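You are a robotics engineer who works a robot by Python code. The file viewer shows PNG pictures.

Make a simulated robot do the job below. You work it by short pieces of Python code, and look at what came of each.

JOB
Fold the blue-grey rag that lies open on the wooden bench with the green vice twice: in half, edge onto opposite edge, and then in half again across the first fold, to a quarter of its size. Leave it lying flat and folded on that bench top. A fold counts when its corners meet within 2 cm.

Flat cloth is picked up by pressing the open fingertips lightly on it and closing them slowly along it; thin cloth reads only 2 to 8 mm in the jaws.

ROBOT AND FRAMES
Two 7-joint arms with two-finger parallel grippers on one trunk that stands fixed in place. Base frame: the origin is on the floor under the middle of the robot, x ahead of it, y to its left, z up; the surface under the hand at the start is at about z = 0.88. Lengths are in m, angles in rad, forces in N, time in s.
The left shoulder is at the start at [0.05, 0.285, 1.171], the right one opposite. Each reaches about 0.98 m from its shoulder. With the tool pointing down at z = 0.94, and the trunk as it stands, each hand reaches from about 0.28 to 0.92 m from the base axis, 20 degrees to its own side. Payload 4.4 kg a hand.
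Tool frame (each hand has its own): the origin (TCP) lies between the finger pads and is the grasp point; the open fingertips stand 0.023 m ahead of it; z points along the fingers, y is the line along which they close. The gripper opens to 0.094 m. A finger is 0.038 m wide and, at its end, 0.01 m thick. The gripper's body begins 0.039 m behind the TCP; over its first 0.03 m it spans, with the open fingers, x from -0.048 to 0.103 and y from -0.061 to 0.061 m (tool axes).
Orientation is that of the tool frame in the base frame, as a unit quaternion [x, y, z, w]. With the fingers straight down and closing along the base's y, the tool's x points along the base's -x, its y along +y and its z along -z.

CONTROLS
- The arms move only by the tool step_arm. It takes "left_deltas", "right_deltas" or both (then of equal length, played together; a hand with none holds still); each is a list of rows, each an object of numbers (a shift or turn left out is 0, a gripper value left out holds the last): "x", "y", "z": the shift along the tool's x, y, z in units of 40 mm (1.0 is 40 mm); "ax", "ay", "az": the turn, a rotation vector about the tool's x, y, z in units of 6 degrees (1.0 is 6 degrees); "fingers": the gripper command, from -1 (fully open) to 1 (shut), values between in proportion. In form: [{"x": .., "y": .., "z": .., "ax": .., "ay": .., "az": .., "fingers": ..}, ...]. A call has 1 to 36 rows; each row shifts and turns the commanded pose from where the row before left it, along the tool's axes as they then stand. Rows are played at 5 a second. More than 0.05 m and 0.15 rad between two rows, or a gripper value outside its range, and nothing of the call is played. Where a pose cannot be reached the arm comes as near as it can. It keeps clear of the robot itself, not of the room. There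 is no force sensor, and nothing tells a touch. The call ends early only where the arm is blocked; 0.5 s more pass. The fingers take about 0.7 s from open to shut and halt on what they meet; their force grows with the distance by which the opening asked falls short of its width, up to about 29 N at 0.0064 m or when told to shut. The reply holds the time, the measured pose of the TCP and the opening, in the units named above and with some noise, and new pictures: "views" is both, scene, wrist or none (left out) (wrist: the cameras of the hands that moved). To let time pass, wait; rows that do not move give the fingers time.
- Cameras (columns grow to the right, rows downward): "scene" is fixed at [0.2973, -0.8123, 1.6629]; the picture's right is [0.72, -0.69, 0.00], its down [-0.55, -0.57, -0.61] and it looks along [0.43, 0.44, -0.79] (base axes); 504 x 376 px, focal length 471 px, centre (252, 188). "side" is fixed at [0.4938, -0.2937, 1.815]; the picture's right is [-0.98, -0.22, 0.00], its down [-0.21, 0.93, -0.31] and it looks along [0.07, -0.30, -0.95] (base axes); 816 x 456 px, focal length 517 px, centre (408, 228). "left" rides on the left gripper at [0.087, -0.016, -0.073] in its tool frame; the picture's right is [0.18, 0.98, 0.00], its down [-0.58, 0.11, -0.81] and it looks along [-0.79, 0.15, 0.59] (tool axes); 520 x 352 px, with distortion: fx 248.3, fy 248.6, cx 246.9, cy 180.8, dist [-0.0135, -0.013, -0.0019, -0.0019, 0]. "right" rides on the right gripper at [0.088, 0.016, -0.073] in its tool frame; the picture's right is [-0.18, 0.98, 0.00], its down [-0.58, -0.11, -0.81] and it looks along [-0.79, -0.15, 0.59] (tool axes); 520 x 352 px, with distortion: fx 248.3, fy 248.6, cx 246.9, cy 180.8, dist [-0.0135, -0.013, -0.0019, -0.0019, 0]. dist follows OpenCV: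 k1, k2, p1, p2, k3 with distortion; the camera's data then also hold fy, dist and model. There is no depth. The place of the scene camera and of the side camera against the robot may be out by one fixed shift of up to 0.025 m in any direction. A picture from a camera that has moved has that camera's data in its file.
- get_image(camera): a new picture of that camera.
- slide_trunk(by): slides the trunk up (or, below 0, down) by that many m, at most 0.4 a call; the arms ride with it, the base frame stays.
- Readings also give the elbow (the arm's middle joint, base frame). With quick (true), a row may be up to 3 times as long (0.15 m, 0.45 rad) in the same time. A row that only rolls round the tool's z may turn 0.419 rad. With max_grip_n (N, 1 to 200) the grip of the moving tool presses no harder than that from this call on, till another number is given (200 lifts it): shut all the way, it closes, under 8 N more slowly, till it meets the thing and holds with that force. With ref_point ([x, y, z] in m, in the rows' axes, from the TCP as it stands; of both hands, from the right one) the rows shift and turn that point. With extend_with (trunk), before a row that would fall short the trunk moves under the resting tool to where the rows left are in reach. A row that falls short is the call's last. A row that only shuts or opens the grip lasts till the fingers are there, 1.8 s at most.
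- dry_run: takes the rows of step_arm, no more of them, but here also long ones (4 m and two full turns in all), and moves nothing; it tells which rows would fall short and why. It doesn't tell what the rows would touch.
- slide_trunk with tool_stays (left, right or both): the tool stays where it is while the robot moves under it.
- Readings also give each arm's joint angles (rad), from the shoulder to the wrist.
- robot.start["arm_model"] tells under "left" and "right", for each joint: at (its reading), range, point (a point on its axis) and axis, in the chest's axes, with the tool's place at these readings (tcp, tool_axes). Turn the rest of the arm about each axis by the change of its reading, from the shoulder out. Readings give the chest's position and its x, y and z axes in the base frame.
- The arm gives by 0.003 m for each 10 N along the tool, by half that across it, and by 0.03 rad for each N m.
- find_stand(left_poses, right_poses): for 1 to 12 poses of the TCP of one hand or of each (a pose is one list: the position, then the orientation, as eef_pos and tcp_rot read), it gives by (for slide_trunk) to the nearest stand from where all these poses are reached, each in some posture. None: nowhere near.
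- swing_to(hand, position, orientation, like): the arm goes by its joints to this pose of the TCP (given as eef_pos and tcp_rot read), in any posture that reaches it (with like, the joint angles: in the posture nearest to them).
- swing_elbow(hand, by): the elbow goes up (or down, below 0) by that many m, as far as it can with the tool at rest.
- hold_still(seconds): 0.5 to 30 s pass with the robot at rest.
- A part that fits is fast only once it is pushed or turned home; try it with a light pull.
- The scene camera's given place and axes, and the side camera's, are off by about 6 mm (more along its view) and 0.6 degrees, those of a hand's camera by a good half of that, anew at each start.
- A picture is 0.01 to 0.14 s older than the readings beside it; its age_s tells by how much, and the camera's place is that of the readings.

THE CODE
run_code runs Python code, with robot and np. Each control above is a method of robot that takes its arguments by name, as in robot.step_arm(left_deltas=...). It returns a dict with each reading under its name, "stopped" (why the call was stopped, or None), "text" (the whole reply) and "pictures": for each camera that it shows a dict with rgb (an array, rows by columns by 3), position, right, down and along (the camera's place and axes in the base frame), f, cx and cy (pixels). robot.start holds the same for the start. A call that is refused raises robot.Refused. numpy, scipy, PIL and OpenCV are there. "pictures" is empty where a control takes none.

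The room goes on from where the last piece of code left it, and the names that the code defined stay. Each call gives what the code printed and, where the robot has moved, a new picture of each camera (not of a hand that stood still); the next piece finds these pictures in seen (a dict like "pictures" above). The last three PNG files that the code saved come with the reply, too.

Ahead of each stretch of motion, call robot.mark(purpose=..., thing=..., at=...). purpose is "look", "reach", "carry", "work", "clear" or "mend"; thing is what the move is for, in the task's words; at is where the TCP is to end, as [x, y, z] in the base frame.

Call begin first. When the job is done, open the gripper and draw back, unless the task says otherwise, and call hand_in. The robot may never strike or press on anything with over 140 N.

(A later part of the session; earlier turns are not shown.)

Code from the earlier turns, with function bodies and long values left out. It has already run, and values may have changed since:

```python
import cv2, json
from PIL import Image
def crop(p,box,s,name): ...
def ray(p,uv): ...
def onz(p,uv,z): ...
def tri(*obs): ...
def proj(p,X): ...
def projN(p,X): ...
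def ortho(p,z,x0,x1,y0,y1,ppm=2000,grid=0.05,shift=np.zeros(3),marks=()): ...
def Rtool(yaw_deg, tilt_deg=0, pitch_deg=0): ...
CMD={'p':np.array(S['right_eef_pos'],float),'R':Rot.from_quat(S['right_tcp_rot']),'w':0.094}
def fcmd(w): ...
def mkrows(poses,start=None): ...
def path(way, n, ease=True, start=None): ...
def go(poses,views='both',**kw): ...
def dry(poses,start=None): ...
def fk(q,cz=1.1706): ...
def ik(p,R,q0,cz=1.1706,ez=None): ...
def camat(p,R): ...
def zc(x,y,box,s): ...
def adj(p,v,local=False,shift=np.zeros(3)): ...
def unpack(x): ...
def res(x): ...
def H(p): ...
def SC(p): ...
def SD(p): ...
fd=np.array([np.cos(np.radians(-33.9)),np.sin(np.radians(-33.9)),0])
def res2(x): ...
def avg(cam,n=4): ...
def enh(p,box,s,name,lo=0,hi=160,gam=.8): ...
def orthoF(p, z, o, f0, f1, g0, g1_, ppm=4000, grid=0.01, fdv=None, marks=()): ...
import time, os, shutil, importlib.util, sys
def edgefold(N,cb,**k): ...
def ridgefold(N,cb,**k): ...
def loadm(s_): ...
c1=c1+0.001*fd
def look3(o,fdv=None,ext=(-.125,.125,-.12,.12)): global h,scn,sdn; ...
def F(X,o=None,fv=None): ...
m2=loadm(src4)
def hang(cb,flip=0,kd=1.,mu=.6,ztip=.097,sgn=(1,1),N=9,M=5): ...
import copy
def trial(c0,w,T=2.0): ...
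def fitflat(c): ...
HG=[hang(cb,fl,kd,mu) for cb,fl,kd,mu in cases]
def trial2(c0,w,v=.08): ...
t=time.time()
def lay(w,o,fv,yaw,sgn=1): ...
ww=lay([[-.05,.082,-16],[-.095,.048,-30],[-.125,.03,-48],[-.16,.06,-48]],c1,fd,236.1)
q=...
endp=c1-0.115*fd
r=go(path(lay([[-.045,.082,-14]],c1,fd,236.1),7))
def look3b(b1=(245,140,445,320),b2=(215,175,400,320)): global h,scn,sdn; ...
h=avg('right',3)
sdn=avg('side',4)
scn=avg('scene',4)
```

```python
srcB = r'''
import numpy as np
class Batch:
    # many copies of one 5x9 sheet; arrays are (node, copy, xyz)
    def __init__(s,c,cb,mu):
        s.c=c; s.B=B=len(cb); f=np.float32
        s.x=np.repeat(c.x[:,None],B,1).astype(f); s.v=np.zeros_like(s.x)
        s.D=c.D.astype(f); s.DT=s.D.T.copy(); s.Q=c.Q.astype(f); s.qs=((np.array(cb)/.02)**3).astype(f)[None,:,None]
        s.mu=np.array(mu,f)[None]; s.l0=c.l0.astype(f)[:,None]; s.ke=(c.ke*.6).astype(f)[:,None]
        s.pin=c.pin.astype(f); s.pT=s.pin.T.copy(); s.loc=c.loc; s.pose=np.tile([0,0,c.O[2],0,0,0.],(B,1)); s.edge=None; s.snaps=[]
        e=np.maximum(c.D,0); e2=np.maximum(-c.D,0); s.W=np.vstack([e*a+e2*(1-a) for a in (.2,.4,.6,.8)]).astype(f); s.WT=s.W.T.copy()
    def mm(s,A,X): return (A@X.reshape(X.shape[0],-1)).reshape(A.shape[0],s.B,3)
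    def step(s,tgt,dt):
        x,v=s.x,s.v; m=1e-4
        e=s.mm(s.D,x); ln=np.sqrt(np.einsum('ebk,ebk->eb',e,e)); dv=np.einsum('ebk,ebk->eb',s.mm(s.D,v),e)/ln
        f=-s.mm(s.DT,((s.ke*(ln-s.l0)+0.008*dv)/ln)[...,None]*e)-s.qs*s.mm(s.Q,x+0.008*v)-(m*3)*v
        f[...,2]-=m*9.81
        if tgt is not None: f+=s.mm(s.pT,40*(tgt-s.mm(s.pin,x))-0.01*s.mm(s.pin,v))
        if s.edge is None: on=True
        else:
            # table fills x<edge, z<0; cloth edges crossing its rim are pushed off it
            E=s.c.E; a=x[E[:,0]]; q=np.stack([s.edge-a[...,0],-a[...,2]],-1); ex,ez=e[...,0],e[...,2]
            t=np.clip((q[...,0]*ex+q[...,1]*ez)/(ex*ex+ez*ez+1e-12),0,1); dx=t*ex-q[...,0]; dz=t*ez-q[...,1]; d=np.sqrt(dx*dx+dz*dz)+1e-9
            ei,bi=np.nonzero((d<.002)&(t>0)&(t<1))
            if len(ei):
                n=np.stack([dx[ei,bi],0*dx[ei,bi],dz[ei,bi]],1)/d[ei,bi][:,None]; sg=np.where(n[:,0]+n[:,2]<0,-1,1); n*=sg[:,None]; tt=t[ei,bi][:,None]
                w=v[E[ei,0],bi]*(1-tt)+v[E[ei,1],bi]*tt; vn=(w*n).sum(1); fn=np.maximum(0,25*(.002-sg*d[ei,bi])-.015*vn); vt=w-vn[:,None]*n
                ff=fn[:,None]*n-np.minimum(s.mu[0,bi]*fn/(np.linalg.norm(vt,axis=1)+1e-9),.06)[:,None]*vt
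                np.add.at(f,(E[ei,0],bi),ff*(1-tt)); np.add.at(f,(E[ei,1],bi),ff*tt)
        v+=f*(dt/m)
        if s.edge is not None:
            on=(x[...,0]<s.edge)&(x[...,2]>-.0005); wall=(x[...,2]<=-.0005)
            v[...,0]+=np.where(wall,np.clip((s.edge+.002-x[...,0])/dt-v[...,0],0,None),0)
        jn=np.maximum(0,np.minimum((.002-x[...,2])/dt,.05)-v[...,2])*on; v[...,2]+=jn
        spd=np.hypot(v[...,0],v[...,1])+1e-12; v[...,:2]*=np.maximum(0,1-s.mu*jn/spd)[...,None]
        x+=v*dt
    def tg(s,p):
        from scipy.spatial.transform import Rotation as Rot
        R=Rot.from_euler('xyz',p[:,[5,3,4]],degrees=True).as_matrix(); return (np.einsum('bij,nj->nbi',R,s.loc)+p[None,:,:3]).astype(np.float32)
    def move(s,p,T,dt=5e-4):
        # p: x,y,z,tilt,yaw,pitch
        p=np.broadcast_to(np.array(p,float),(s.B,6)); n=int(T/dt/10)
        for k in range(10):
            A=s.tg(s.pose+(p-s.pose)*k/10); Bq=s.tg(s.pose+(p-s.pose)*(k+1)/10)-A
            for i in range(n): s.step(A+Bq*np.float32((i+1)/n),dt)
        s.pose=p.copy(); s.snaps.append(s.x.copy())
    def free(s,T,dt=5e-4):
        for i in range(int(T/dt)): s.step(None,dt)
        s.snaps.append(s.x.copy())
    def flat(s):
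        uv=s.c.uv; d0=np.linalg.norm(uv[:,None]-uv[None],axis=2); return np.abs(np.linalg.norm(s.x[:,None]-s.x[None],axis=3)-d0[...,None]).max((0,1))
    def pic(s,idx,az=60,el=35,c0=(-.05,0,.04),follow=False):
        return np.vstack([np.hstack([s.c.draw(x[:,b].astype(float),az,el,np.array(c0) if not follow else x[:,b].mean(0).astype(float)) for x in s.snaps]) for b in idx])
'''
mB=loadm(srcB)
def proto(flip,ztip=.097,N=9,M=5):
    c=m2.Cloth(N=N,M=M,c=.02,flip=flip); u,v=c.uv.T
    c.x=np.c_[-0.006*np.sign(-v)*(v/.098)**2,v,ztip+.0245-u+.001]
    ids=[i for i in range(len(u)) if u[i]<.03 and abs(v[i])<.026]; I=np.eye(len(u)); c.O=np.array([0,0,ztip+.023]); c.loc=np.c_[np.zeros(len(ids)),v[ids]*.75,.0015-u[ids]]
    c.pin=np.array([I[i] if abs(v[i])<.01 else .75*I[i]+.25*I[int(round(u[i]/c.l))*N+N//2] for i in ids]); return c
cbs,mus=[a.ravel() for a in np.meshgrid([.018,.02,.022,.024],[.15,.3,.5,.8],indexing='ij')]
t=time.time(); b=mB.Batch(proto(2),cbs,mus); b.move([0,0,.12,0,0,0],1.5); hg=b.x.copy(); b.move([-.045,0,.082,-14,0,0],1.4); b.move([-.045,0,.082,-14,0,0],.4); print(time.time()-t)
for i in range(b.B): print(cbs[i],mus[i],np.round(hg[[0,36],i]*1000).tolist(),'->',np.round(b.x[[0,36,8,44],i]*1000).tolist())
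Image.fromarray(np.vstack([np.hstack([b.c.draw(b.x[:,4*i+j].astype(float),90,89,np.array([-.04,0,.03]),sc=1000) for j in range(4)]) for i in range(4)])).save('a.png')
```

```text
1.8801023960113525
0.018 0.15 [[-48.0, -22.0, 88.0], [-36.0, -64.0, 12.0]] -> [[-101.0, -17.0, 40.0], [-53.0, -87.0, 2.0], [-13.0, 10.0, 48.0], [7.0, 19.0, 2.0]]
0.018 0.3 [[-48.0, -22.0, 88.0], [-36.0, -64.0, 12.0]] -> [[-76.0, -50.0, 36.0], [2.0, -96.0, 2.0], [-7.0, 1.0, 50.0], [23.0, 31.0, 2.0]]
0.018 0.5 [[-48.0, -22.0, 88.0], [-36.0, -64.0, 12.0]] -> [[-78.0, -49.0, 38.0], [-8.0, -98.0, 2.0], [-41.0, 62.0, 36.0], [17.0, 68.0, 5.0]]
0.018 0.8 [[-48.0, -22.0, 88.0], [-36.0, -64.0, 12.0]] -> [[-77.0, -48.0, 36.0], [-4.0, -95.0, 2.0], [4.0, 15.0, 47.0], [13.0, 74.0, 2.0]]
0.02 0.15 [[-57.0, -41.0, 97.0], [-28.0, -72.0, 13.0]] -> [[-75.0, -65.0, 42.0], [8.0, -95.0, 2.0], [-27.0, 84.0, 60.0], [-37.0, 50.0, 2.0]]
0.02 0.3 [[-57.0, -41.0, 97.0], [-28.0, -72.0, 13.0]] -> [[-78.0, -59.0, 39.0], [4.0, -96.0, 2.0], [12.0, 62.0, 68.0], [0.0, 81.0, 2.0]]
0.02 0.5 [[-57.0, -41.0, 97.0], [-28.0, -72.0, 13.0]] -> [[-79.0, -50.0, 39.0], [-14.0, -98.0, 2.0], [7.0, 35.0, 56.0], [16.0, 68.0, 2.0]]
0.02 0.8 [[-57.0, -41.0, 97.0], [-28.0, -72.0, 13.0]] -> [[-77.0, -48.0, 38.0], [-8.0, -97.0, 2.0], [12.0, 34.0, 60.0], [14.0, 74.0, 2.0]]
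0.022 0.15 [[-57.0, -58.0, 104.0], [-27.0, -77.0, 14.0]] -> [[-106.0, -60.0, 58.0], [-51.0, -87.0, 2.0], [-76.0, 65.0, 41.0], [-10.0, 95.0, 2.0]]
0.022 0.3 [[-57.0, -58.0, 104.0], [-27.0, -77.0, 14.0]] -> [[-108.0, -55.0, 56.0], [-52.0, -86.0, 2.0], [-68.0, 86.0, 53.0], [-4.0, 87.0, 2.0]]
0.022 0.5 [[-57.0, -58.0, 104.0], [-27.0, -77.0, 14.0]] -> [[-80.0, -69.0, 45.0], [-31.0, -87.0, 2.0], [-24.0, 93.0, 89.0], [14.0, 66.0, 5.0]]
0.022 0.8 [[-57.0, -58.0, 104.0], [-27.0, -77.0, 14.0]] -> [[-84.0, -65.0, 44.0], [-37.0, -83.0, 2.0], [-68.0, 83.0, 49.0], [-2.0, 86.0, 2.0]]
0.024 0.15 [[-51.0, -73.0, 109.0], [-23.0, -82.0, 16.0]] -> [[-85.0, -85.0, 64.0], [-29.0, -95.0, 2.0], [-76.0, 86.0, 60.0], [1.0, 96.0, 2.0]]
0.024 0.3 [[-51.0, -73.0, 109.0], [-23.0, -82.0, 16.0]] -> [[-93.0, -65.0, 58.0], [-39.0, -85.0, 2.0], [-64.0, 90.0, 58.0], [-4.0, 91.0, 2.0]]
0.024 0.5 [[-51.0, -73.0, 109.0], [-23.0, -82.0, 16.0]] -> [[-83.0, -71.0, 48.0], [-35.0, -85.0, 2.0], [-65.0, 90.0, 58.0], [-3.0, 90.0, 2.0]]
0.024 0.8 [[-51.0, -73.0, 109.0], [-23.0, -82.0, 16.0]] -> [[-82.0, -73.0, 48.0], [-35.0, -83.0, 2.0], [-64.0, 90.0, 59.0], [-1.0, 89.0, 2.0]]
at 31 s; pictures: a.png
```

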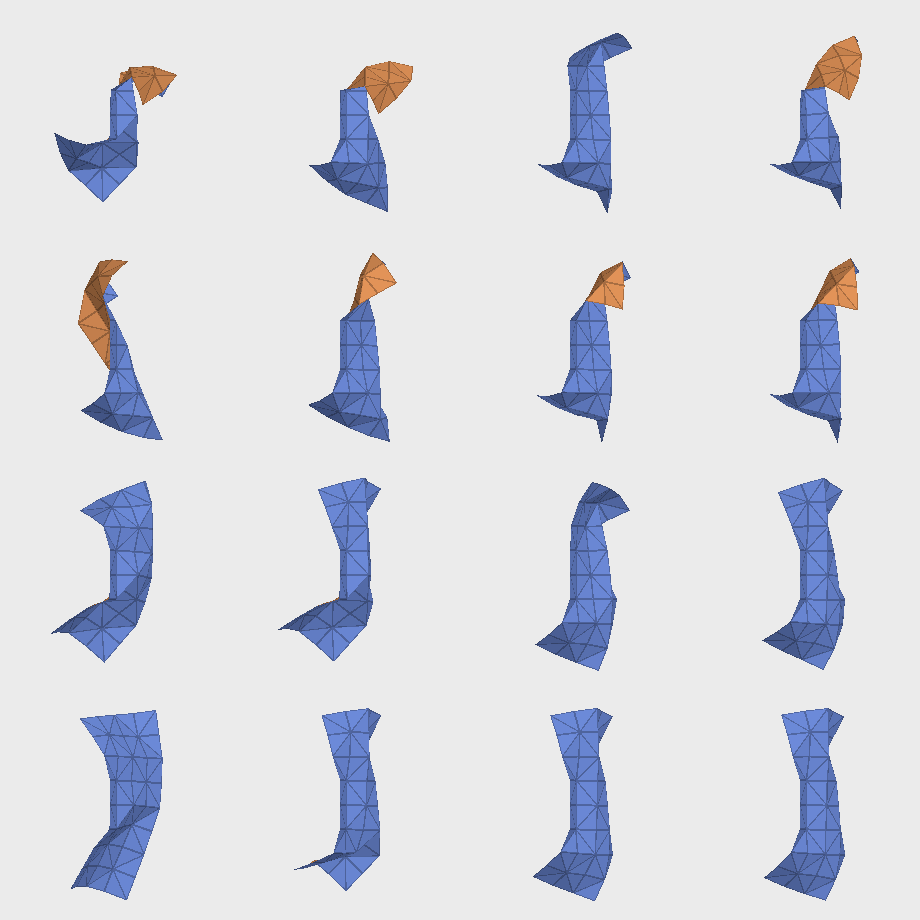

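```python
G=np.array(np.meshgrid([.015,.018,.021,.024],[.001,.003,.01,.04],[.15,.35,.7],indexing='ij')).reshape(3,-1).T
def mk(flip,G,ztip=.097):
    c=proto(flip,ztip); b=mB.Batch(c,G[:,0],G[:,2]); b.ke=np.where((c.l0>c.l*1.2)[:,None],G[None,:,1]*36,36).astype(np.float32); return b
out=[]
for flip in (2,0):
    b=mk(flip,G); b.move([0,0,.12,0,0,0],1.8); hg=b.x.copy(); b.move([-.045,0,.082,-14,0,0],1.4); b.move([-.045,0,.082,-14,0,0],.4)
    for i in range(b.B):
        e1=np.linalg.norm(hg[0,i]*1000-[-60,-69,109])+np.linalg.norm(hg[36,i]*1000-[-34,-67,8])+np.linalg.norm(hg[8,i]*1000-[62,55,101])
        e2=np.linalg.norm(b.x[36,i]*1000-[-66,-16,2])+np.linalg.norm(b.x[0,i]*1000-[-93,-70,60])
        out.append((e1,e2,flip,G[i],np.round(hg[[0,36,8],i]*1000).tolist(),np.round(b.x[[0,36,8,44],i]*1000).tolist()))
for o in sorted(out,key=lambda o:o[0])[:10]: print(round(o[0]),round(o[1]),*o[2:])
print()
for o in sorted(out,key=lambda o:o[1])[:10]: print(round(o[0]),round(o[1]),*o[2:])
```

```text
54 92 2 [0.024 0.04  0.35 ] [[-57.0, -52.0, 90.0], [-20.0, -68.0, 2.0], [57.0, 52.0, 90.0]] [[-76.0, -72.0, 41.0], [-29.0, -71.0, 2.0], [-98.0, 67.0, 53.0], [-31.0, 97.0, 2.0]]
54 104 2 [0.024 0.04  0.15 ] [[-57.0, -52.0, 90.0], [-20.0, -68.0, 2.0], [57.0, 52.0, 90.0]] [[-88.0, -77.0, 53.0], [-18.0, -96.0, 2.0], [-84.0, 80.0, 53.0], [-13.0, 95.0, 2.0]]
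56 104 2 [0.024 0.04  0.7  ] [[-56.0, -53.0, 90.0], [-18.0, -69.0, 2.0], [56.0, 53.0, 90.0]] [[-67.0, -83.0, 47.0], [-18.0, -69.0, 2.0], [-89.0, 79.0, 63.0], [-26.0, 95.0, 2.0]]
87 95 2 [0.021 0.04  0.35 ] [[-56.0, -33.0, 84.0], [-20.0, -66.0, 2.0], [56.0, 33.0, 84.0]] [[-76.0, -57.0, 32.0], [-32.0, -64.0, 2.0], [-93.0, 75.0, 56.0], [-33.0, 97.0, 2.0]]
88 106 2 [0.021 0.04  0.7  ] [[-56.0, -33.0, 84.0], [-20.0, -68.0, 2.0], [56.0, 33.0, 84.0]] [[-67.0, -67.0, 34.0], [-20.0, -68.0, 2.0], [-66.0, 94.0, 71.0], [-22.0, 95.0, 2.0]]
88 120 2 [0.021 0.04  0.15 ] [[-56.0, -32.0, 84.0], [-21.0, -66.0, 2.0], [56.0, 32.0, 84.0]] [[-86.0, -55.0, 35.0], [-5.0, -82.0, 2.0], [6.0, -0.0, 51.0], [18.0, 70.0, 2.0]]
92 121 2 [0.024 0.01  0.7  ] [[-50.0, -58.0, 81.0], [-4.0, -88.0, 2.0], [50.0, 58.0, 81.0]] [[-83.0, -68.0, 37.0], [-4.0, -88.0, 2.0], [-63.0, 74.0, 32.0], [-24.0, 94.0, 2.0]]
93 120 2 [0.024 0.01  0.35 ] [[-50.0, -57.0, 81.0], [-2.0, -86.0, 2.0], [50.0, 57.0, 81.0]] [[-78.0, -76.0, 42.0], [1.0, -85.0, 2.0], [2.0, 71.0, 54.0], [3.0, 84.0, 2.0]]
95 138 2 [0.024 0.01  0.15 ] [[-49.0, -59.0, 80.0], [-0.0, -84.0, 2.0], [49.0, 59.0, 80.0]] [[-56.0, -88.0, 48.0], [14.0, -67.0, 2.0], [20.0, 46.0, 57.0], [2.0, 90.0, 2.0]]
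128 129 2 [0.021 0.01  0.15 ] [[-48.0, -36.0, 70.0], [0.0, -80.0, 2.0], [48.0, 36.0, 70.0]] [[-73.0, -65.0, 30.0], [9.0, -70.0, 2.0], [-5.0, 3.0, 33.0], [7.0, 81.0, 2.0]]

162 56 0 [0.018 0.01  0.15 ] [[-46.0, -58.0, 78.0], [-18.0, -39.0, 2.0], [1.0, 4.0, 51.0]] [[-87.0, -57.0, 36.0], [-38.0, -13.0, 2.0], [-35.0, 16.0, 11.0], [18.0, 74.0, 2.0]]
200 60 0 [0.024 0.003 0.15 ] [[14.0, -81.0, 76.0], [-23.0, -74.0, 2.0], [-26.0, 30.0, 53.0]] [[-73.0, -81.0, 46.0], [-99.0, -24.0, 2.0], [-74.0, 53.0, 22.0], [-1.0, 107.0, 2.0]]
214 65 0 [0.021 0.003 0.15 ] [[26.0, -72.0, 72.0], [-16.0, -74.0, 2.0], [-18.0, 26.0, 50.0]] [[-85.0, -65.0, 36.0], [-89.0, -48.0, 2.0], [-72.0, 47.0, 19.0], [1.0, 99.0, 2.0]]
213 66 0 [0.024 0.001 0.15 ] [[24.0, -68.0, 67.0], [-18.0, -78.0, 2.0], [-20.0, 31.0, 51.0]] [[-68.0, -84.0, 48.0], [-82.0, -46.0, 2.0], [-71.0, 52.0, 21.0], [-0.0, 109.0, 2.0]]
140 82 0 [0.021 0.04  0.7  ] [[-62.0, -51.0, 93.0], [-28.0, -62.0, 2.0], [-18.0, 5.0, 54.0]] [[-94.0, -57.0, 42.0], [-28.0, -61.0, 2.0], [-59.0, 24.0, 12.0], [12.0, 70.0, 2.0]]
171 82 0 [0.015 0.04  0.7  ] [[-13.0, -88.0, 91.0], [-12.0, -62.0, 2.0], [-2.0, 9.0, 50.0]] [[-85.0, -72.0, 46.0], [-19.0, -63.0, 2.0], [-44.0, 16.0, 10.0], [-18.0, 76.0, 2.0]]
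166 82 0 [0.015 0.04  0.35 ] [[-18.0, -86.0, 91.0], [-14.0, -59.0, 2.0], [-2.0, 8.0, 50.0]] [[-88.0, -66.0, 43.0], [-19.0, -59.0, 2.0], [-42.0, 18.0, 10.0], [-15.0, 82.0, 2.0]]
189 86 0 [0.015 0.01  0.15 ] [[0.0, -82.0, 78.0], [-29.0, -46.0, 2.0], [-9.0, 11.0, 50.0]] [[-86.0, -25.0, 28.0], [-37.0, -9.0, 2.0], [-42.0, 20.0, 10.0], [19.0, 70.0, 2.0]]
173 88 0 [0.015 0.04  0.15 ] [[-17.0, -86.0, 90.0], [-11.0, -56.0, 2.0], [-6.0, 7.0, 50.0]] [[-92.0, -53.0, 37.0], [-15.0, -46.0, 2.0], [-48.0, 20.0, 10.0], [5.0, 79.0, 2.0]]
167 88 0 [0.018 0.04  0.7  ] [[-14.0, -92.0, 96.0], [-12.0, -72.0, 2.0], [5.0, 4.0, 51.0]] [[-97.0, -60.0, 45.0], [-29.0, -75.0, 2.0], [-47.0, 16.0, 12.0], [-6.0, 63.0, 9.0]]
at 31 s; pictures: none, as the robot has not moved
```

```python
G=np.array(np.meshgrid([.018,.021,.024],[.01,.04,1.],[.15,.35,.8],indexing='ij')).reshape(3,-1).T
HB={}
for flip in (2,0):
    b=mk(flip,G,ztip=.11); b.edge=-.11; b.move([0,0,.133,0,0,0],1.6); HB[flip]=b
def tryB(way,edge=-.11,v=.12,flips=(2,0)):
    o=[]
    for flip in flips:
        b=copy.deepcopy(HB[flip]); b.edge=edge
        for p in way:
            p=np.array(p,float); d=np.linalg.norm(p[:3]-b.pose[0,:3])+np.abs(p[3:]-b.pose[0,3:]).max()*.001; b.move(p,max(.2,d/v))
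        b.free(.6); o.append(b)
    return o
t=time.time(); RB={}
for z0 in (.03,.05):
  for th in (0,-15,-30):
    RB[z0,th]=o=tryB([[-.03,0,z0,0,0,0],[-.11,0,z0,th,0,0],[-.16,0,z0,th,0,0],[-.23,0,.03,-35,0,0]])
    print(z0,th,[int((b.flat()<.012).sum()) for b in o],'of',len(G))
o=tryB([[0,0,.12,0,0,0],[-.045,0,.082,-14,0,0],[-.095,0,.048,-28,0,0],[-.125,0,.03,-45,0,0]],edge=None); print('flat bench',[int((b.flat()<.012).sum()) for b in o])
print(time.time()-t)
Image.fromarray(RB[.03,-15][0].pic([3,7,13,16,22,25],az=150,el=30,follow=True)).save('a.png')
Image.fromarray(RB[.03,0][0].pic([3,7,13,16,22,25],az=150,el=30,follow=True)).save('b.png')
```

```text
0.03 0 [3, 4] of 27
0.03 -15 [10, 3] of 27
0.03 -30 [9, 0] of 27
0.05 0 [3, 3] of 27
0.05 -15 [11, 6] of 27
0.05 -30 [10, 3] of 27
flat bench [6, 5]
33.73430848121643
at 31 s; pictures: a.png, b.png
```

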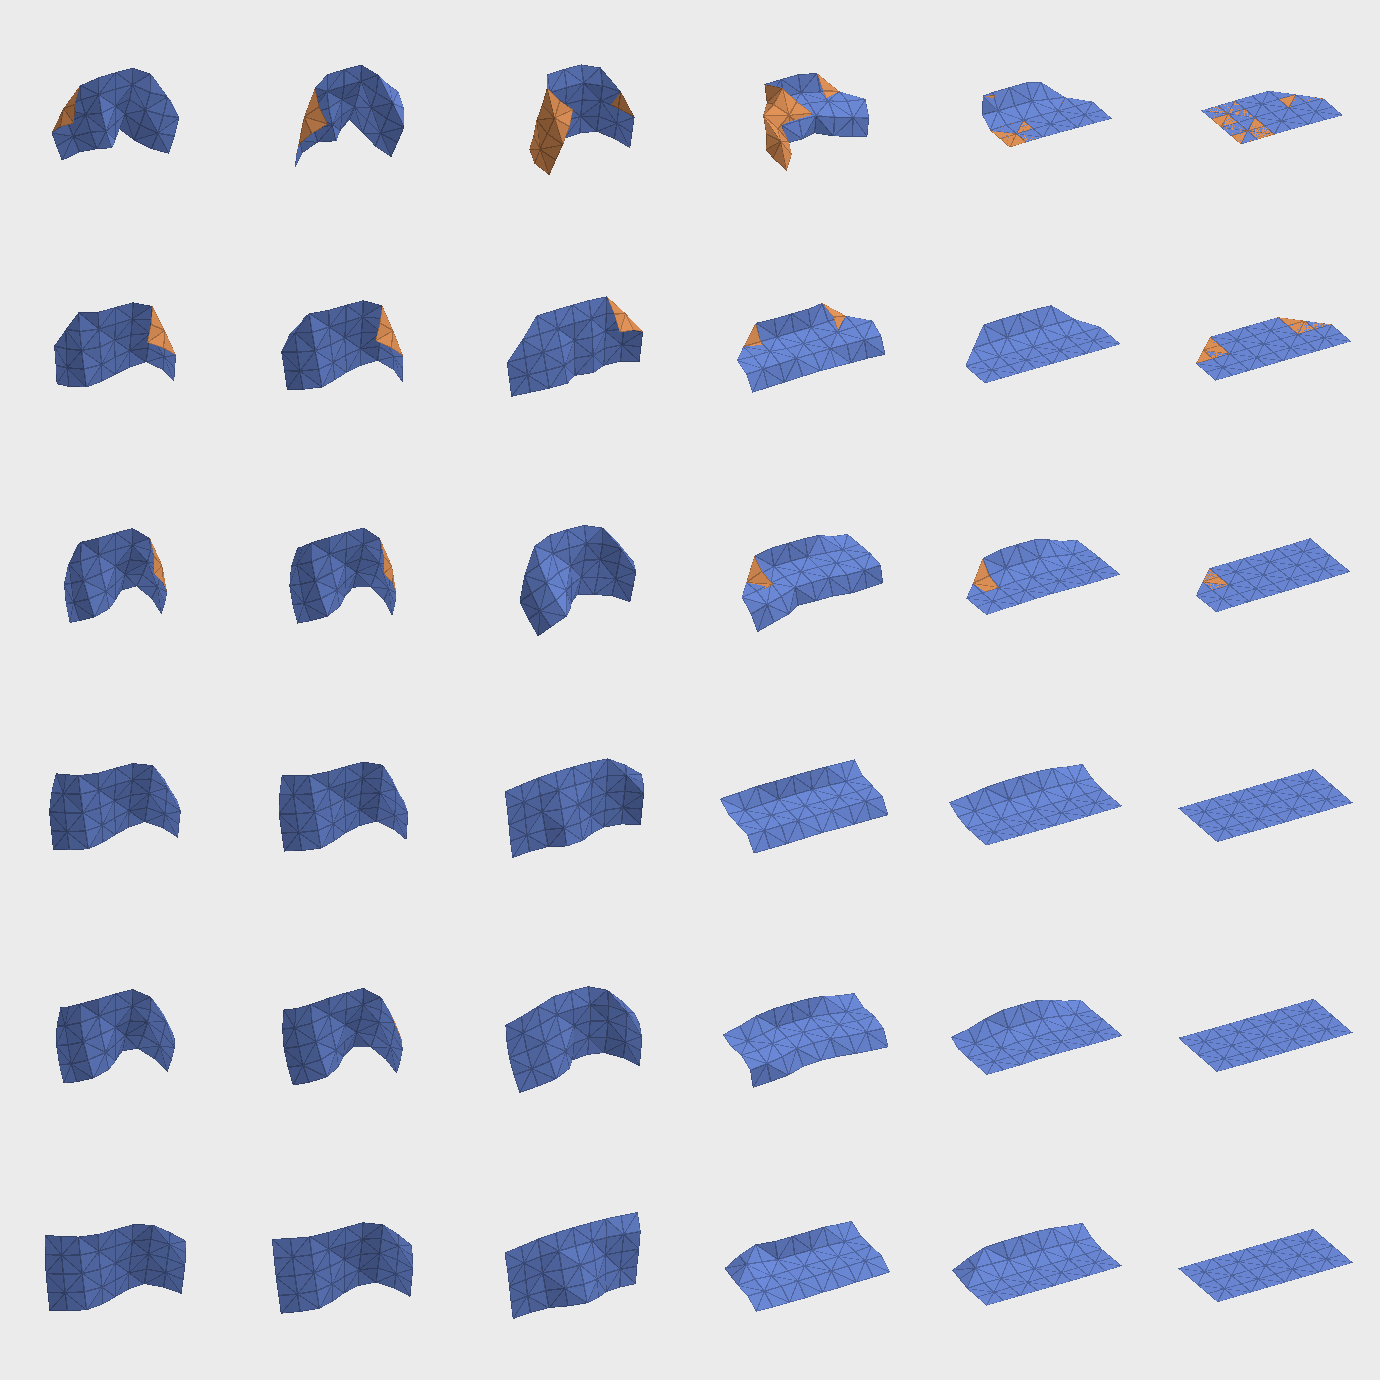

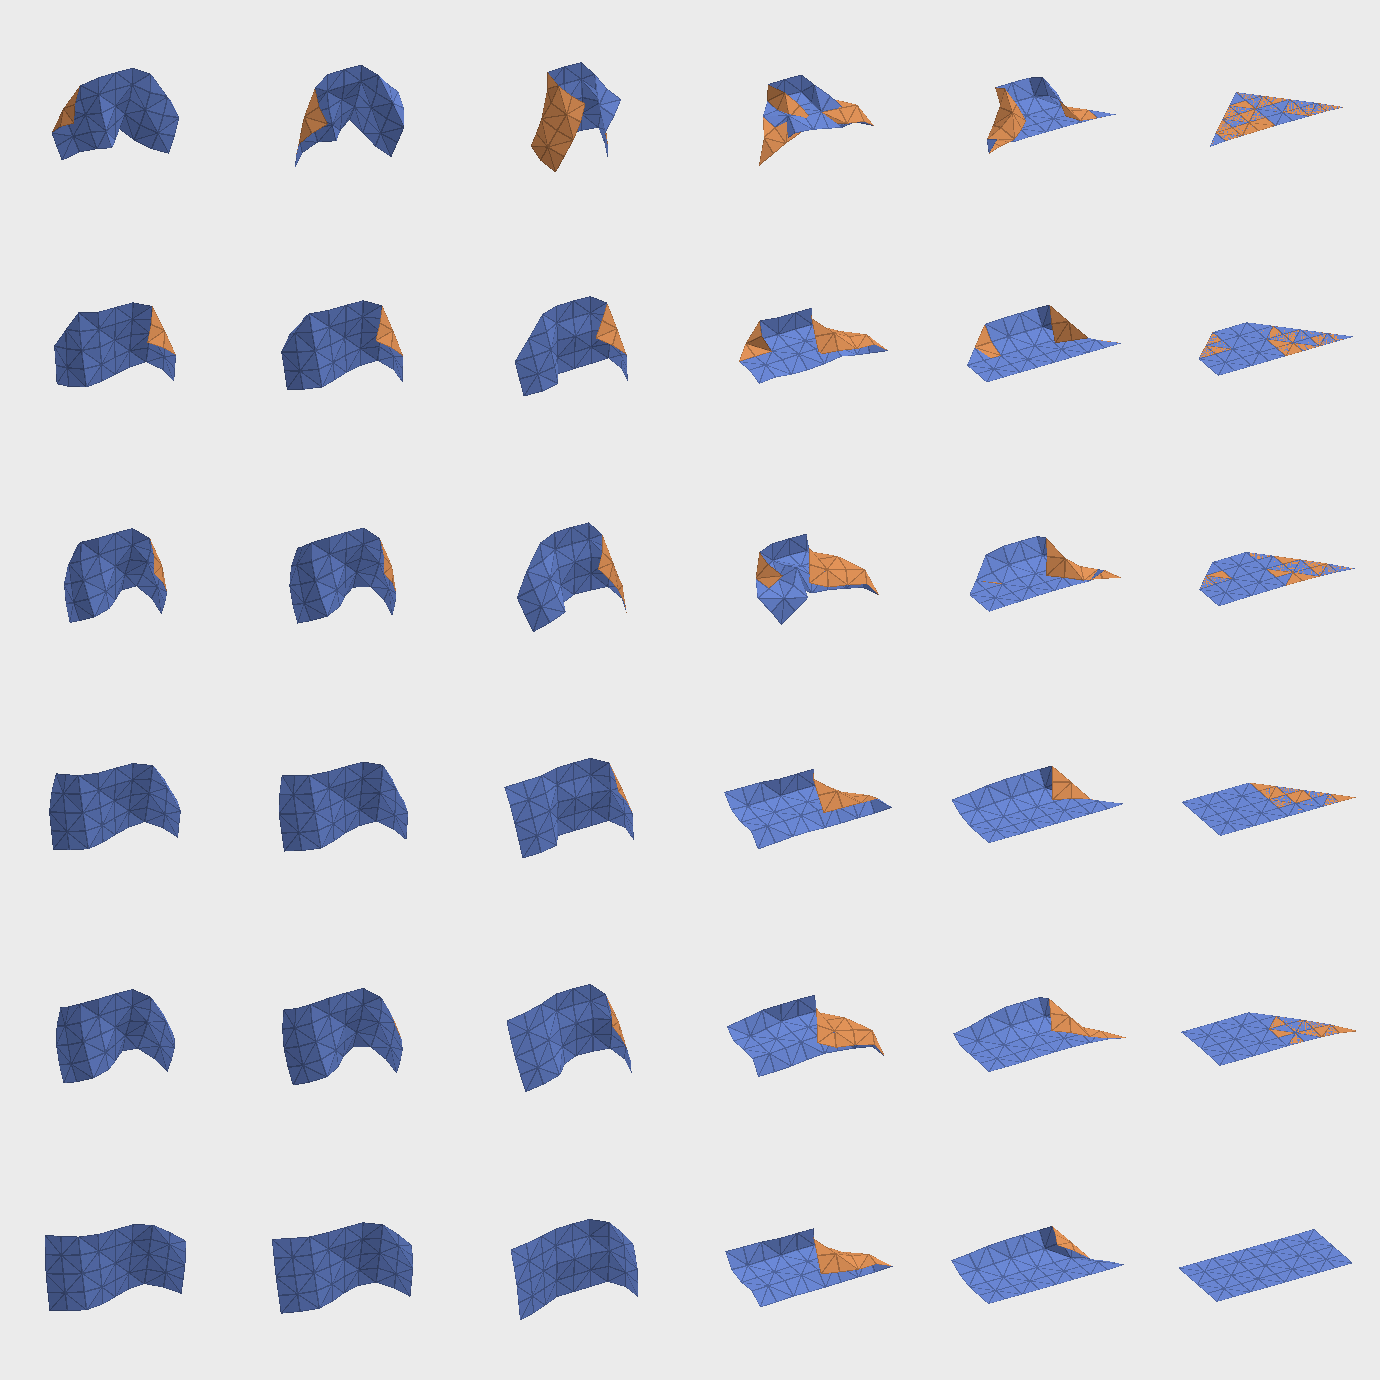

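```python
G=np.array(np.meshgrid([.021,.023,.026],[.05,.15,1.],[.15,.3,.7],indexing='ij')).reshape(3,-1).T
HB={}
for flip in (2,0,1):
    b=mk(flip,G,ztip=.11); b.edge=-.11; b.move([0,0,.133,0,0,0],1.6); HB[flip]=b
    b.okc=(b.x[0,:,2]>.095)&(b.x[8,:,2]>.095); print(flip,b.okc.sum())
t=time.time(); RB={}
def sc_(o): return [(int(((b.flat()<.012)&b.okc).sum()),int((b.flat()<.012).sum())) for b in o]
for z0 in (.04,.055,.07):
  for th in (-15,-25):
    RB[z0,th]=o=tryB([[-.03,0,z0,0,0,0],[-.11,0,z0,th,0,0],[-.16,0,z0*.6+.012,th-8,0,0],[-.23,0,.03,-35,0,0]],flips=(2,0))
    print(z0,th,sc_(o),'of',len(G))
o=tryB([[0,0,.12,0,0,0],[-.045,0,.082,-14,0,0],[-.095,0,.048,-28,0,0],[-.125,0,.03,-45,0,0]],edge=None); print('flat bench',sc_(o))
print(time.time()-t)
Image.fromarray(RB[.055,-25][0].pic([1,4,7,10,16,22],az=150,el=30,follow=True)).save('a.png')
```

```text
2 27
0 3
1 3
0.04 -15 [(25, 25), (3, 3)] of 27
0.04 -25 [(21, 21), (3, 6)] of 27
0.055 -15 [(25, 25), (3, 8)] of 27
0.055 -25 [(21, 21), (3, 9)] of 27
0.07 -15 [(27, 27), (3, 11)] of 27
0.07 -25 [(27, 27), (3, 9)] of 27
flat bench [(18, 18), (2, 8)]
38.26568651199341
at 31 s; pictures: a.png
```

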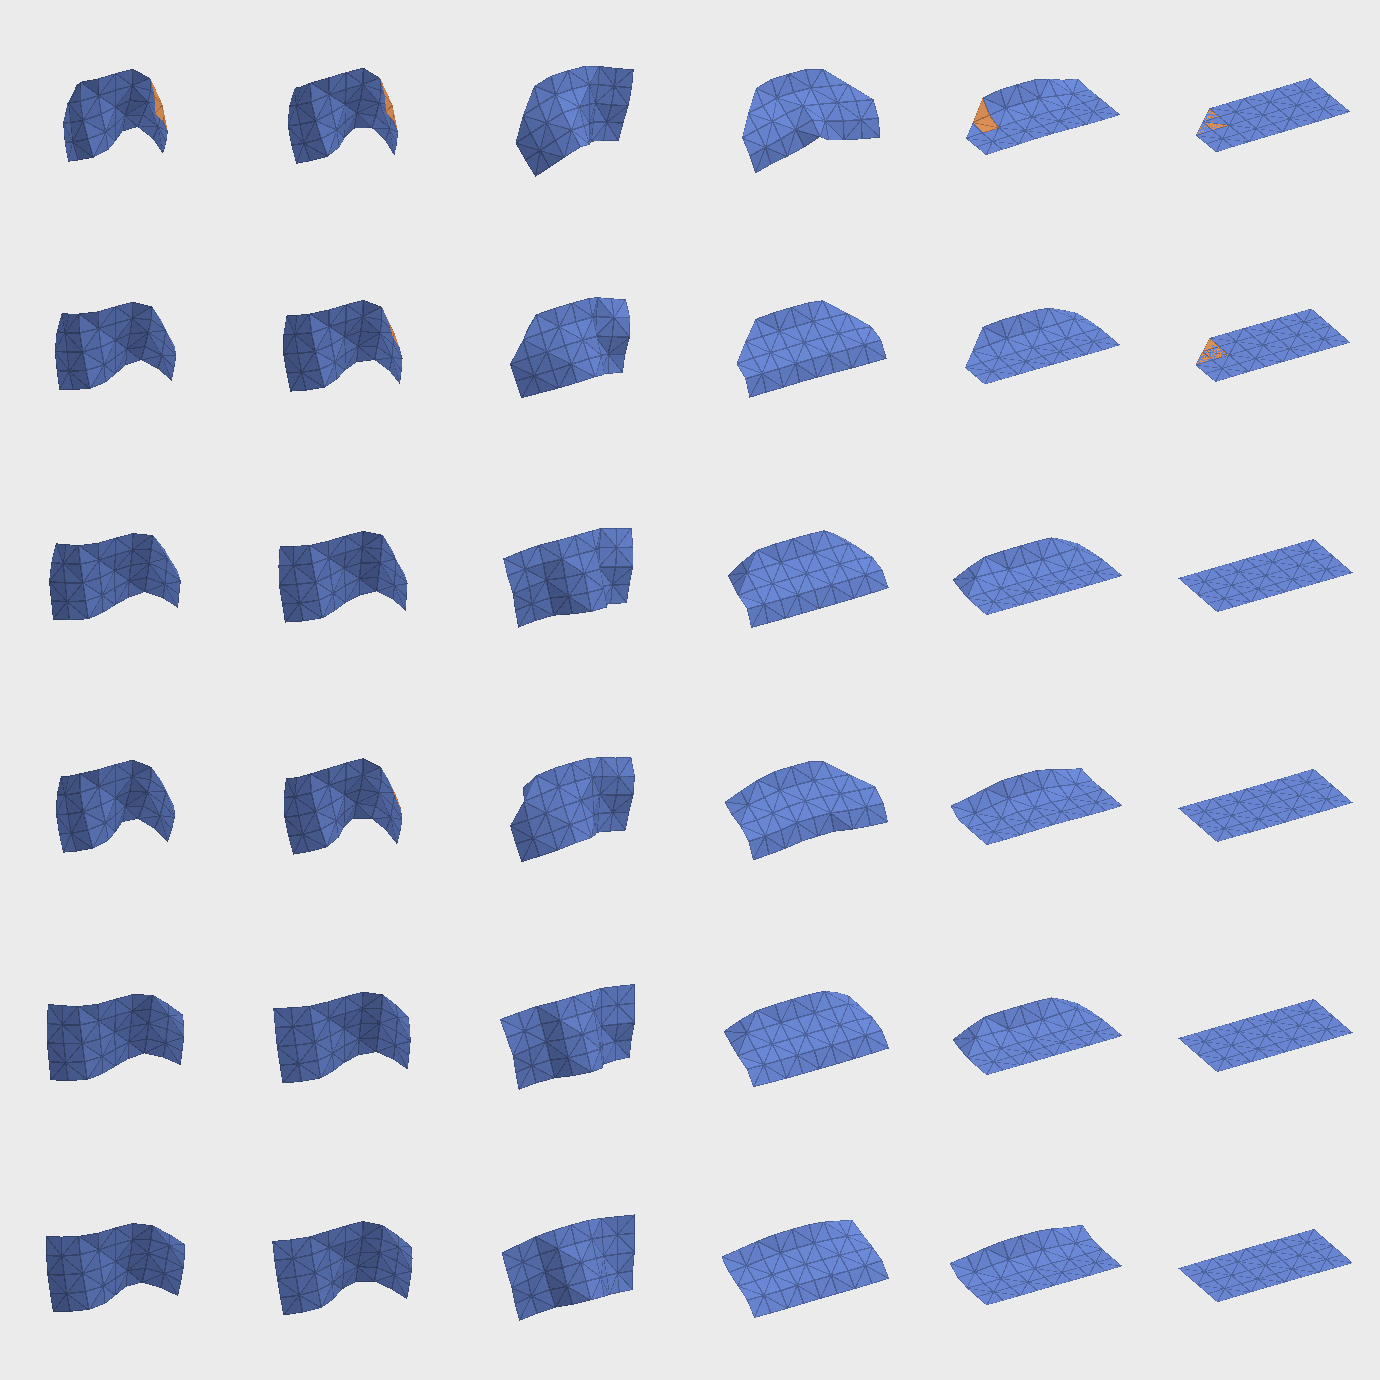

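```python
Image.fromarray(ortho(SD(sdn),.88,.2,.8,-.75,-.15,1700)).save('a.png')
# front edge from the side camera's colour change
im=sdn['rgb']; ch=im[...,0]-im[...,2]; ep=[]
for u in range(440,522,6):
    col=ch[380:456,u]; v=np.nonzero(col>14)[0]; v=v[v<(455-380-(u-433)*.55+8)].max()+380+1; ep.append(onz(SD(sdn),(u+.5,v),.88))
ep=np.array(ep); k=np.polyfit(ep[:,0],ep[:,1],1); print(ep[[0,-1]],np.degrees(np.arctan(k[0])))
s0=onz(SD(sdn),(432,452),.88); s1=onz(SD(sdn),(260,161),.88); vv=(s1-s0)/np.linalg.norm(s1-s0); uu=np.array([-vv[1],vv[0],0]); print(s0,vv,np.degrees(np.arctan2(vv[1],vv[0])))
print('edge v',np.round((ep-s0)@vv,4))
def UV(X): d=np.array(X)-s0; return np.round([d@uu,d@vv,d[2]],3)
print('plate',UV(onz(SD(sdn),(461,269),.89)),UV(onz(SD(sdn),(524,361),.89)),'jaws',UV(onz(SD(sdn),(511,293),1.007)),UV(onz(SD(sdn),(536,331),1.007)),UV(onz(SD(sdn),(573,254),1.007)),UV(onz(SD(sdn),(610,300),1.0)),'pump',UV(onz(SD(sdn),(294,334),.89)),'now',UV(CMD['p']))
yawB=270+np.degrees(np.arctan2(vv[1],vv[0]))
def BP(u,v,z): return s0+u*uu+v*vv+np.array([0,0,z])
def viceclear(a,b_):
    T=np.linspace(0,1,30)[:,None]; Pn=np.array([UV(x) for x in a+(b_-a)*T]); lo=np.array([-.37,0,0]); hi=np.array([-.228,.2,.13])
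    return np.linalg.norm(np.maximum(0,np.maximum(lo-Pn,Pn-hi)),axis=1).min()
u0=-.06
W1=[(BP(-.055,.33,.135),Rtool(233,4),0),(BP(u0,.02,.145),Rtool(yawB),0),(BP(u0,-.065,.12),Rtool(yawB),0),(BP(u0,-.07,.07),Rtool(yawB),0)]
W2=[(BP(u0,0,.07),Rtool(yawB,-18),0),(BP(u0,.05,.054),Rtool(yawB,-26),0),(BP(u0,.12,.032),Rtool(yawB,-35),0),(BP(u0,.19,.03),Rtool(yawB,-38),0),(BP(u0,.23,.06),Rtool(yawB,-38),0)]
dry(W1+W2)
for ez in (1.12,1.2):
    q=np.array(r['right_joint angles'])
    for p,R,_ in W1+W2:
        q,e,pts=ik(p,R,q,1.172,ez); print(ez,np.round(p,3),np.round(q,2),round(e,4),np.round(pts[3],2),'clear',round(viceclear(pts[3],pts[5]),3))
```

```text
[[ 0.4219 -0.2291  0.88  ]
 [ 0.308  -0.343   0.88  ]] 45.23816280481254
[ 0.4352 -0.2229  0.88  ] [ 0.7044 -0.7098  0.    ] -45.21496725491328
edge v [-0.005  -0.0051 -0.0053 -0.0054 -0.0056 -0.0057 -0.0046 -0.0047 -0.0049
 -0.0051 -0.0039 -0.004  -0.0042 -0.0044]
plate [-0.214  0.233  0.01 ] [-0.215  0.039  0.01 ] jaws [-0.235  0.142  0.127] [-0.233  0.073  0.127] [-0.357  0.141  0.127] [-0.363  0.05   0.12 ] pump [0.102 0.293 0.01 ] now [-0.059  0.41   0.082]
every row is in reach
1.12 [ 0.629 -0.496  1.015] [ 1.29  1.09 -1.17  1.58  1.38 -1.69 -0.47] 0.0 [ 0.26 -0.65  1.12] clear 0.117
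1.12 [ 0.407 -0.279  1.025] [ 1.3   1.08 -1.22  2.34  1.55 -1.74  0.46] 0.0 [ 0.26 -0.65  1.12] clear 0.118
1.12 [ 0.347 -0.219  1.   ] [ 1.36  0.94 -1.38  2.46  1.52 -1.68  0.73] 0.0042 [ 0.31 -0.61  1.12] clear 0.11
1.12 [ 0.343 -0.216  0.95 ] [ 1.37  0.94 -1.57  2.46  1.38 -1.56  0.74] 0.0023 [ 0.31 -0.61  1.12] clear 0.106
1.12 [ 0.393 -0.265  0.95 ] [ 1.3   1.12 -1.46  2.27  1.69 -1.43  0.33] 0.0 [ 0.24 -0.66  1.12] clear 0.101
1.12 [ 0.428 -0.301  0.934] [ 1.28  1.16 -1.48  2.1   1.83 -1.42  0.11] 0.0 [ 0.23 -0.66  1.12] clear 0.086
1.12 [ 0.477 -0.35   0.912] [ 1.29  1.15 -1.54  1.85  2.01 -1.46 -0.16] 0.0 [ 0.23 -0.66  1.12] clear 0.066
1.12 [ 0.526 -0.4    0.91 ] [ 1.31  1.11 -1.55  1.63  2.08 -1.56 -0.32] 0.0 [ 0.25 -0.65  1.12] clear 0.075
1.12 [ 0.555 -0.428  0.94 ] [ 1.31  1.09 -1.46  1.52  2.08 -1.68 -0.35] 0.0 [ 0.26 -0.65  1.12] clear 0.096
1.2 [ 0.629 -0.496  1.015] [ 1.73  1.11 -1.77  1.58  1.58 -1.48 -0.45] 0.0 [ 0.25 -0.65  1.2 ] clear 0.183
1.2 [ 0.407 -0.279  1.025] [ 1.72  1.1  -1.69  2.34  1.63 -1.54  0.45] 0.0 [ 0.26 -0.65  1.2 ] clear 0.183
1.2 [ 0.347 -0.219  1.   ] [ 1.69  0.95 -1.73  2.46  1.58 -1.48  0.73] 0.0042 [ 0.31 -0.61  1.2 ] clear 0.172
1.2 [ 0.343 -0.216  0.95 ] [ 1.7   0.91 -1.92  2.46  1.43 -1.36  0.77] 0.0023 [ 0.32 -0.6   1.2 ] clear 0.147
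1.2 [ 0.393 -0.265  0.95 ] [ 1.74  1.1  -1.97  2.27  1.78 -1.23  0.3 ] 0.0 [ 0.26 -0.65  1.2 ] clear 0.133
1.2 [ 0.428 -0.301  0.934] [ 1.76  1.12 -2.04  2.1   1.96 -1.22  0.04] 0.0 [ 0.25 -0.66  1.2 ] clear 0.117
1.2 [ 0.477 -0.35   0.912] [ 1.76  1.09 -2.12  1.85  2.19 -1.27 -0.27] 0.0 [ 0.26 -0.65  1.2 ] clear 0.097
1.2 [ 0.526 -0.4    0.91 ] [ 1.74  1.05 -2.14  1.63  2.29 -1.38 -0.45] 0.0 [ 0.27 -0.64  1.2 ] clear 0.107
1.2 [ 0.555 -0.428  0.94 ] [ 1.74  1.05 -2.06  1.52  2.3  -1.5  -0.48] 0.0 [ 0.27 -0.64  1.2 ] clear 0.134
at 31 s; pictures: scene, side, a.png
```

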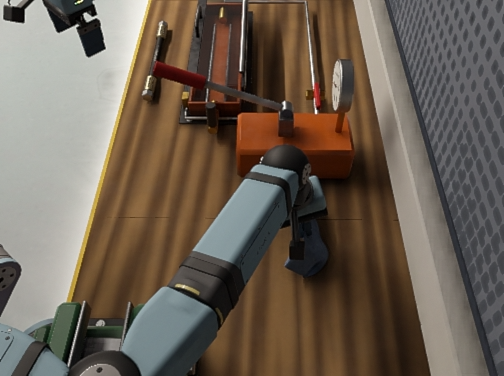

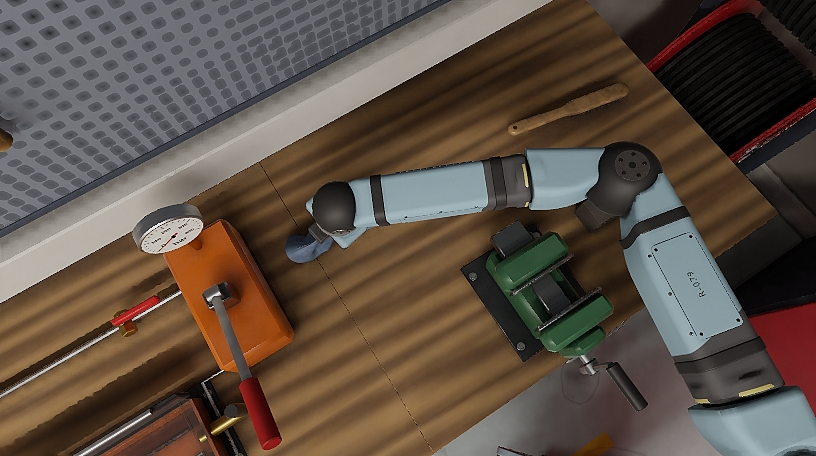

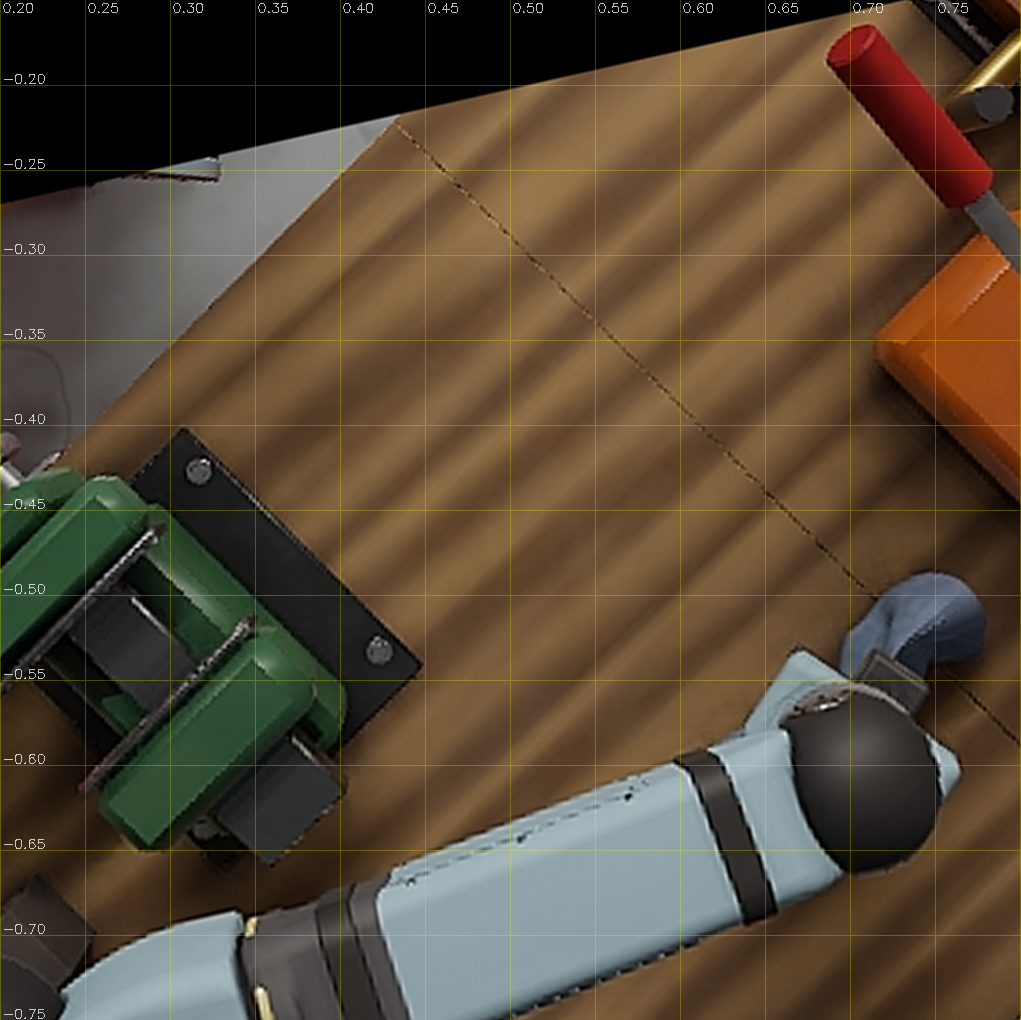

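```python
im=scn['rgb'].astype(np.uint8).copy(); im=cv2.resize(im,None,fx=2,fy=2)
for z in np.arange(0,1.31,.1):
    X=onz(SD(sdn),(505,451),z); p=proj(SC(scn),X); print(round(z,1),np.round(X,2),np.round(p)); cv2.circle(im,tuple((p*2).astype(int).tolist()),4,(255,0,0),1)
for p,_,_ in W1+W2: cv2.circle(im,tuple((proj(SC(scn),p)*2).astype(int).tolist()),4,(0,255,0),1)
Image.fromarray(im).save('a.png'); crop(sdn,(460,400,660,456),6,'b.png')
```

```text
0.0 [ 0.15 -0.2   0.  ] [ 88. 414.]
0.1 [ 0.17 -0.21  0.1 ] [ 85. 403.]
0.2 [ 0.19 -0.21  0.2 ] [ 83. 392.]
0.3 [ 0.21 -0.22  0.3 ] [ 79. 379.]
0.4 [ 0.23 -0.22  0.4 ] [ 76. 364.]
0.5 [ 0.25 -0.23  0.5 ] [ 71. 348.]
0.6 [ 0.26 -0.23  0.6 ] [ 67. 330.]
0.7 [ 0.28 -0.24  0.7 ] [ 61. 309.]
0.8 [ 0.3  -0.25  0.8 ] [ 55. 284.]
0.9 [ 0.32 -0.25  0.9 ] [ 48. 256.]
1.0 [ 0.34 -0.26  1.  ] [ 39. 222.]
1.1 [ 0.36 -0.26  1.1 ] [ 29. 181.]
1.2 [ 0.38 -0.27  1.2 ] [ 16. 131.]
1.3 [ 0.39 -0.28  1.3 ] [-0. 68.]
at 31 s; pictures: a.png, b.png
```

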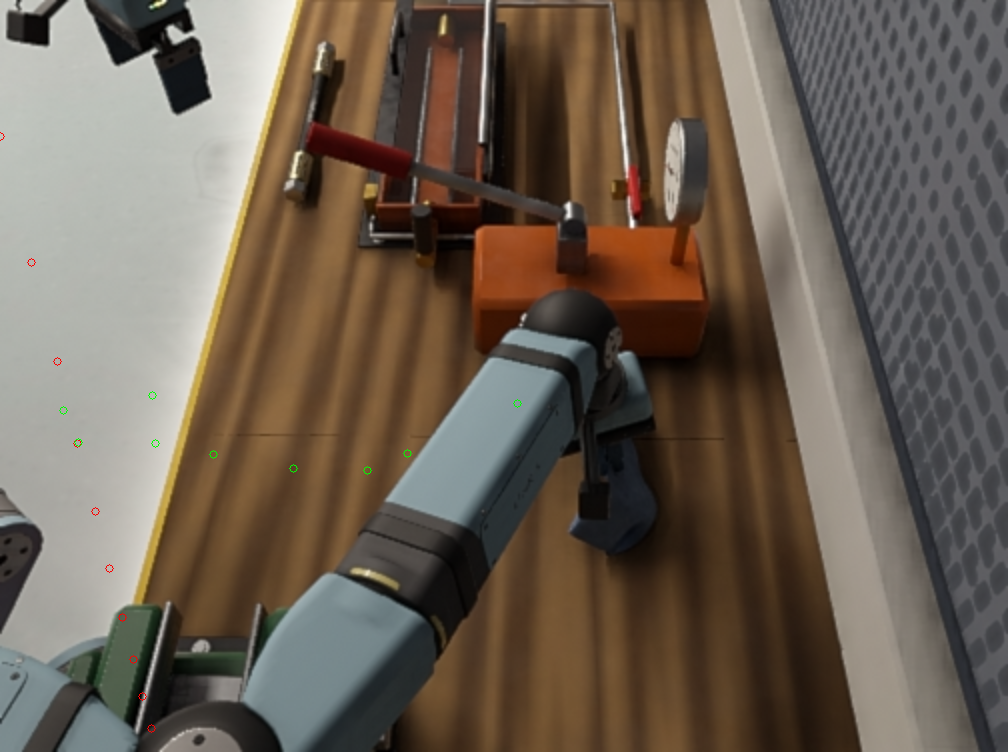

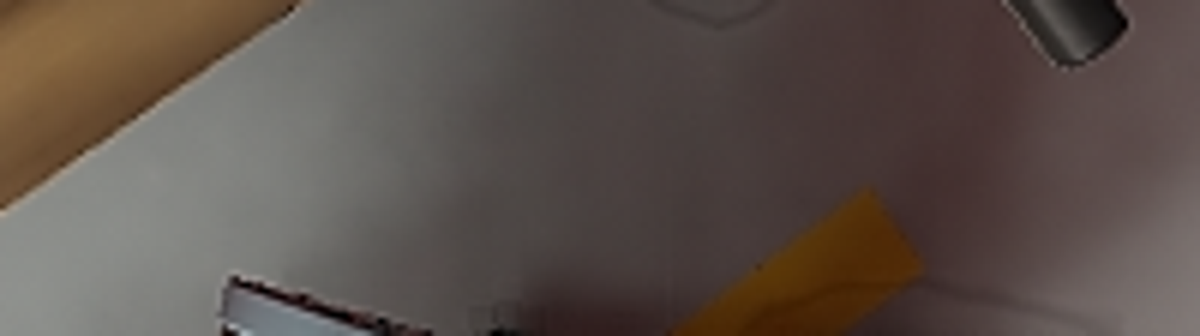

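```python
W1=[(BP(-.058,.385,.125),Rtool(235,7),0),(BP(-.058,.30,.145),Rtool(232,1),0),(BP(u0,.03,.145),Rtool(yawB),0),(BP(u0,-.052,.125),Rtool(yawB),0),(BP(u0,-.062,.07),Rtool(yawB),0)]
pp=path(W1,28); dry(pp)
robot.mark(purpose="mend",thing="free the rag's tucked corner: hang the doubled rag over the bench's front edge",at=[float(x) for x in W1[-1][0]])
r=go(pp)
look3b((380,300,560,456),(0,150,185,330))
```

```text
every row is in reach
stopped None t 36.6 pos [0.3493, -0.2216, 0.9509] err mm [ 0.3962 -0.3918  0.9   ] rot err [-0.1933  0.1682  0.1183] w 0.0023 elbow [0.3043, -0.6192, 1.1478] chest [0.0008, 0.0004, 1.1692]
at 38 s; pictures: scene, right, side, a.png, b.png, c.png
```

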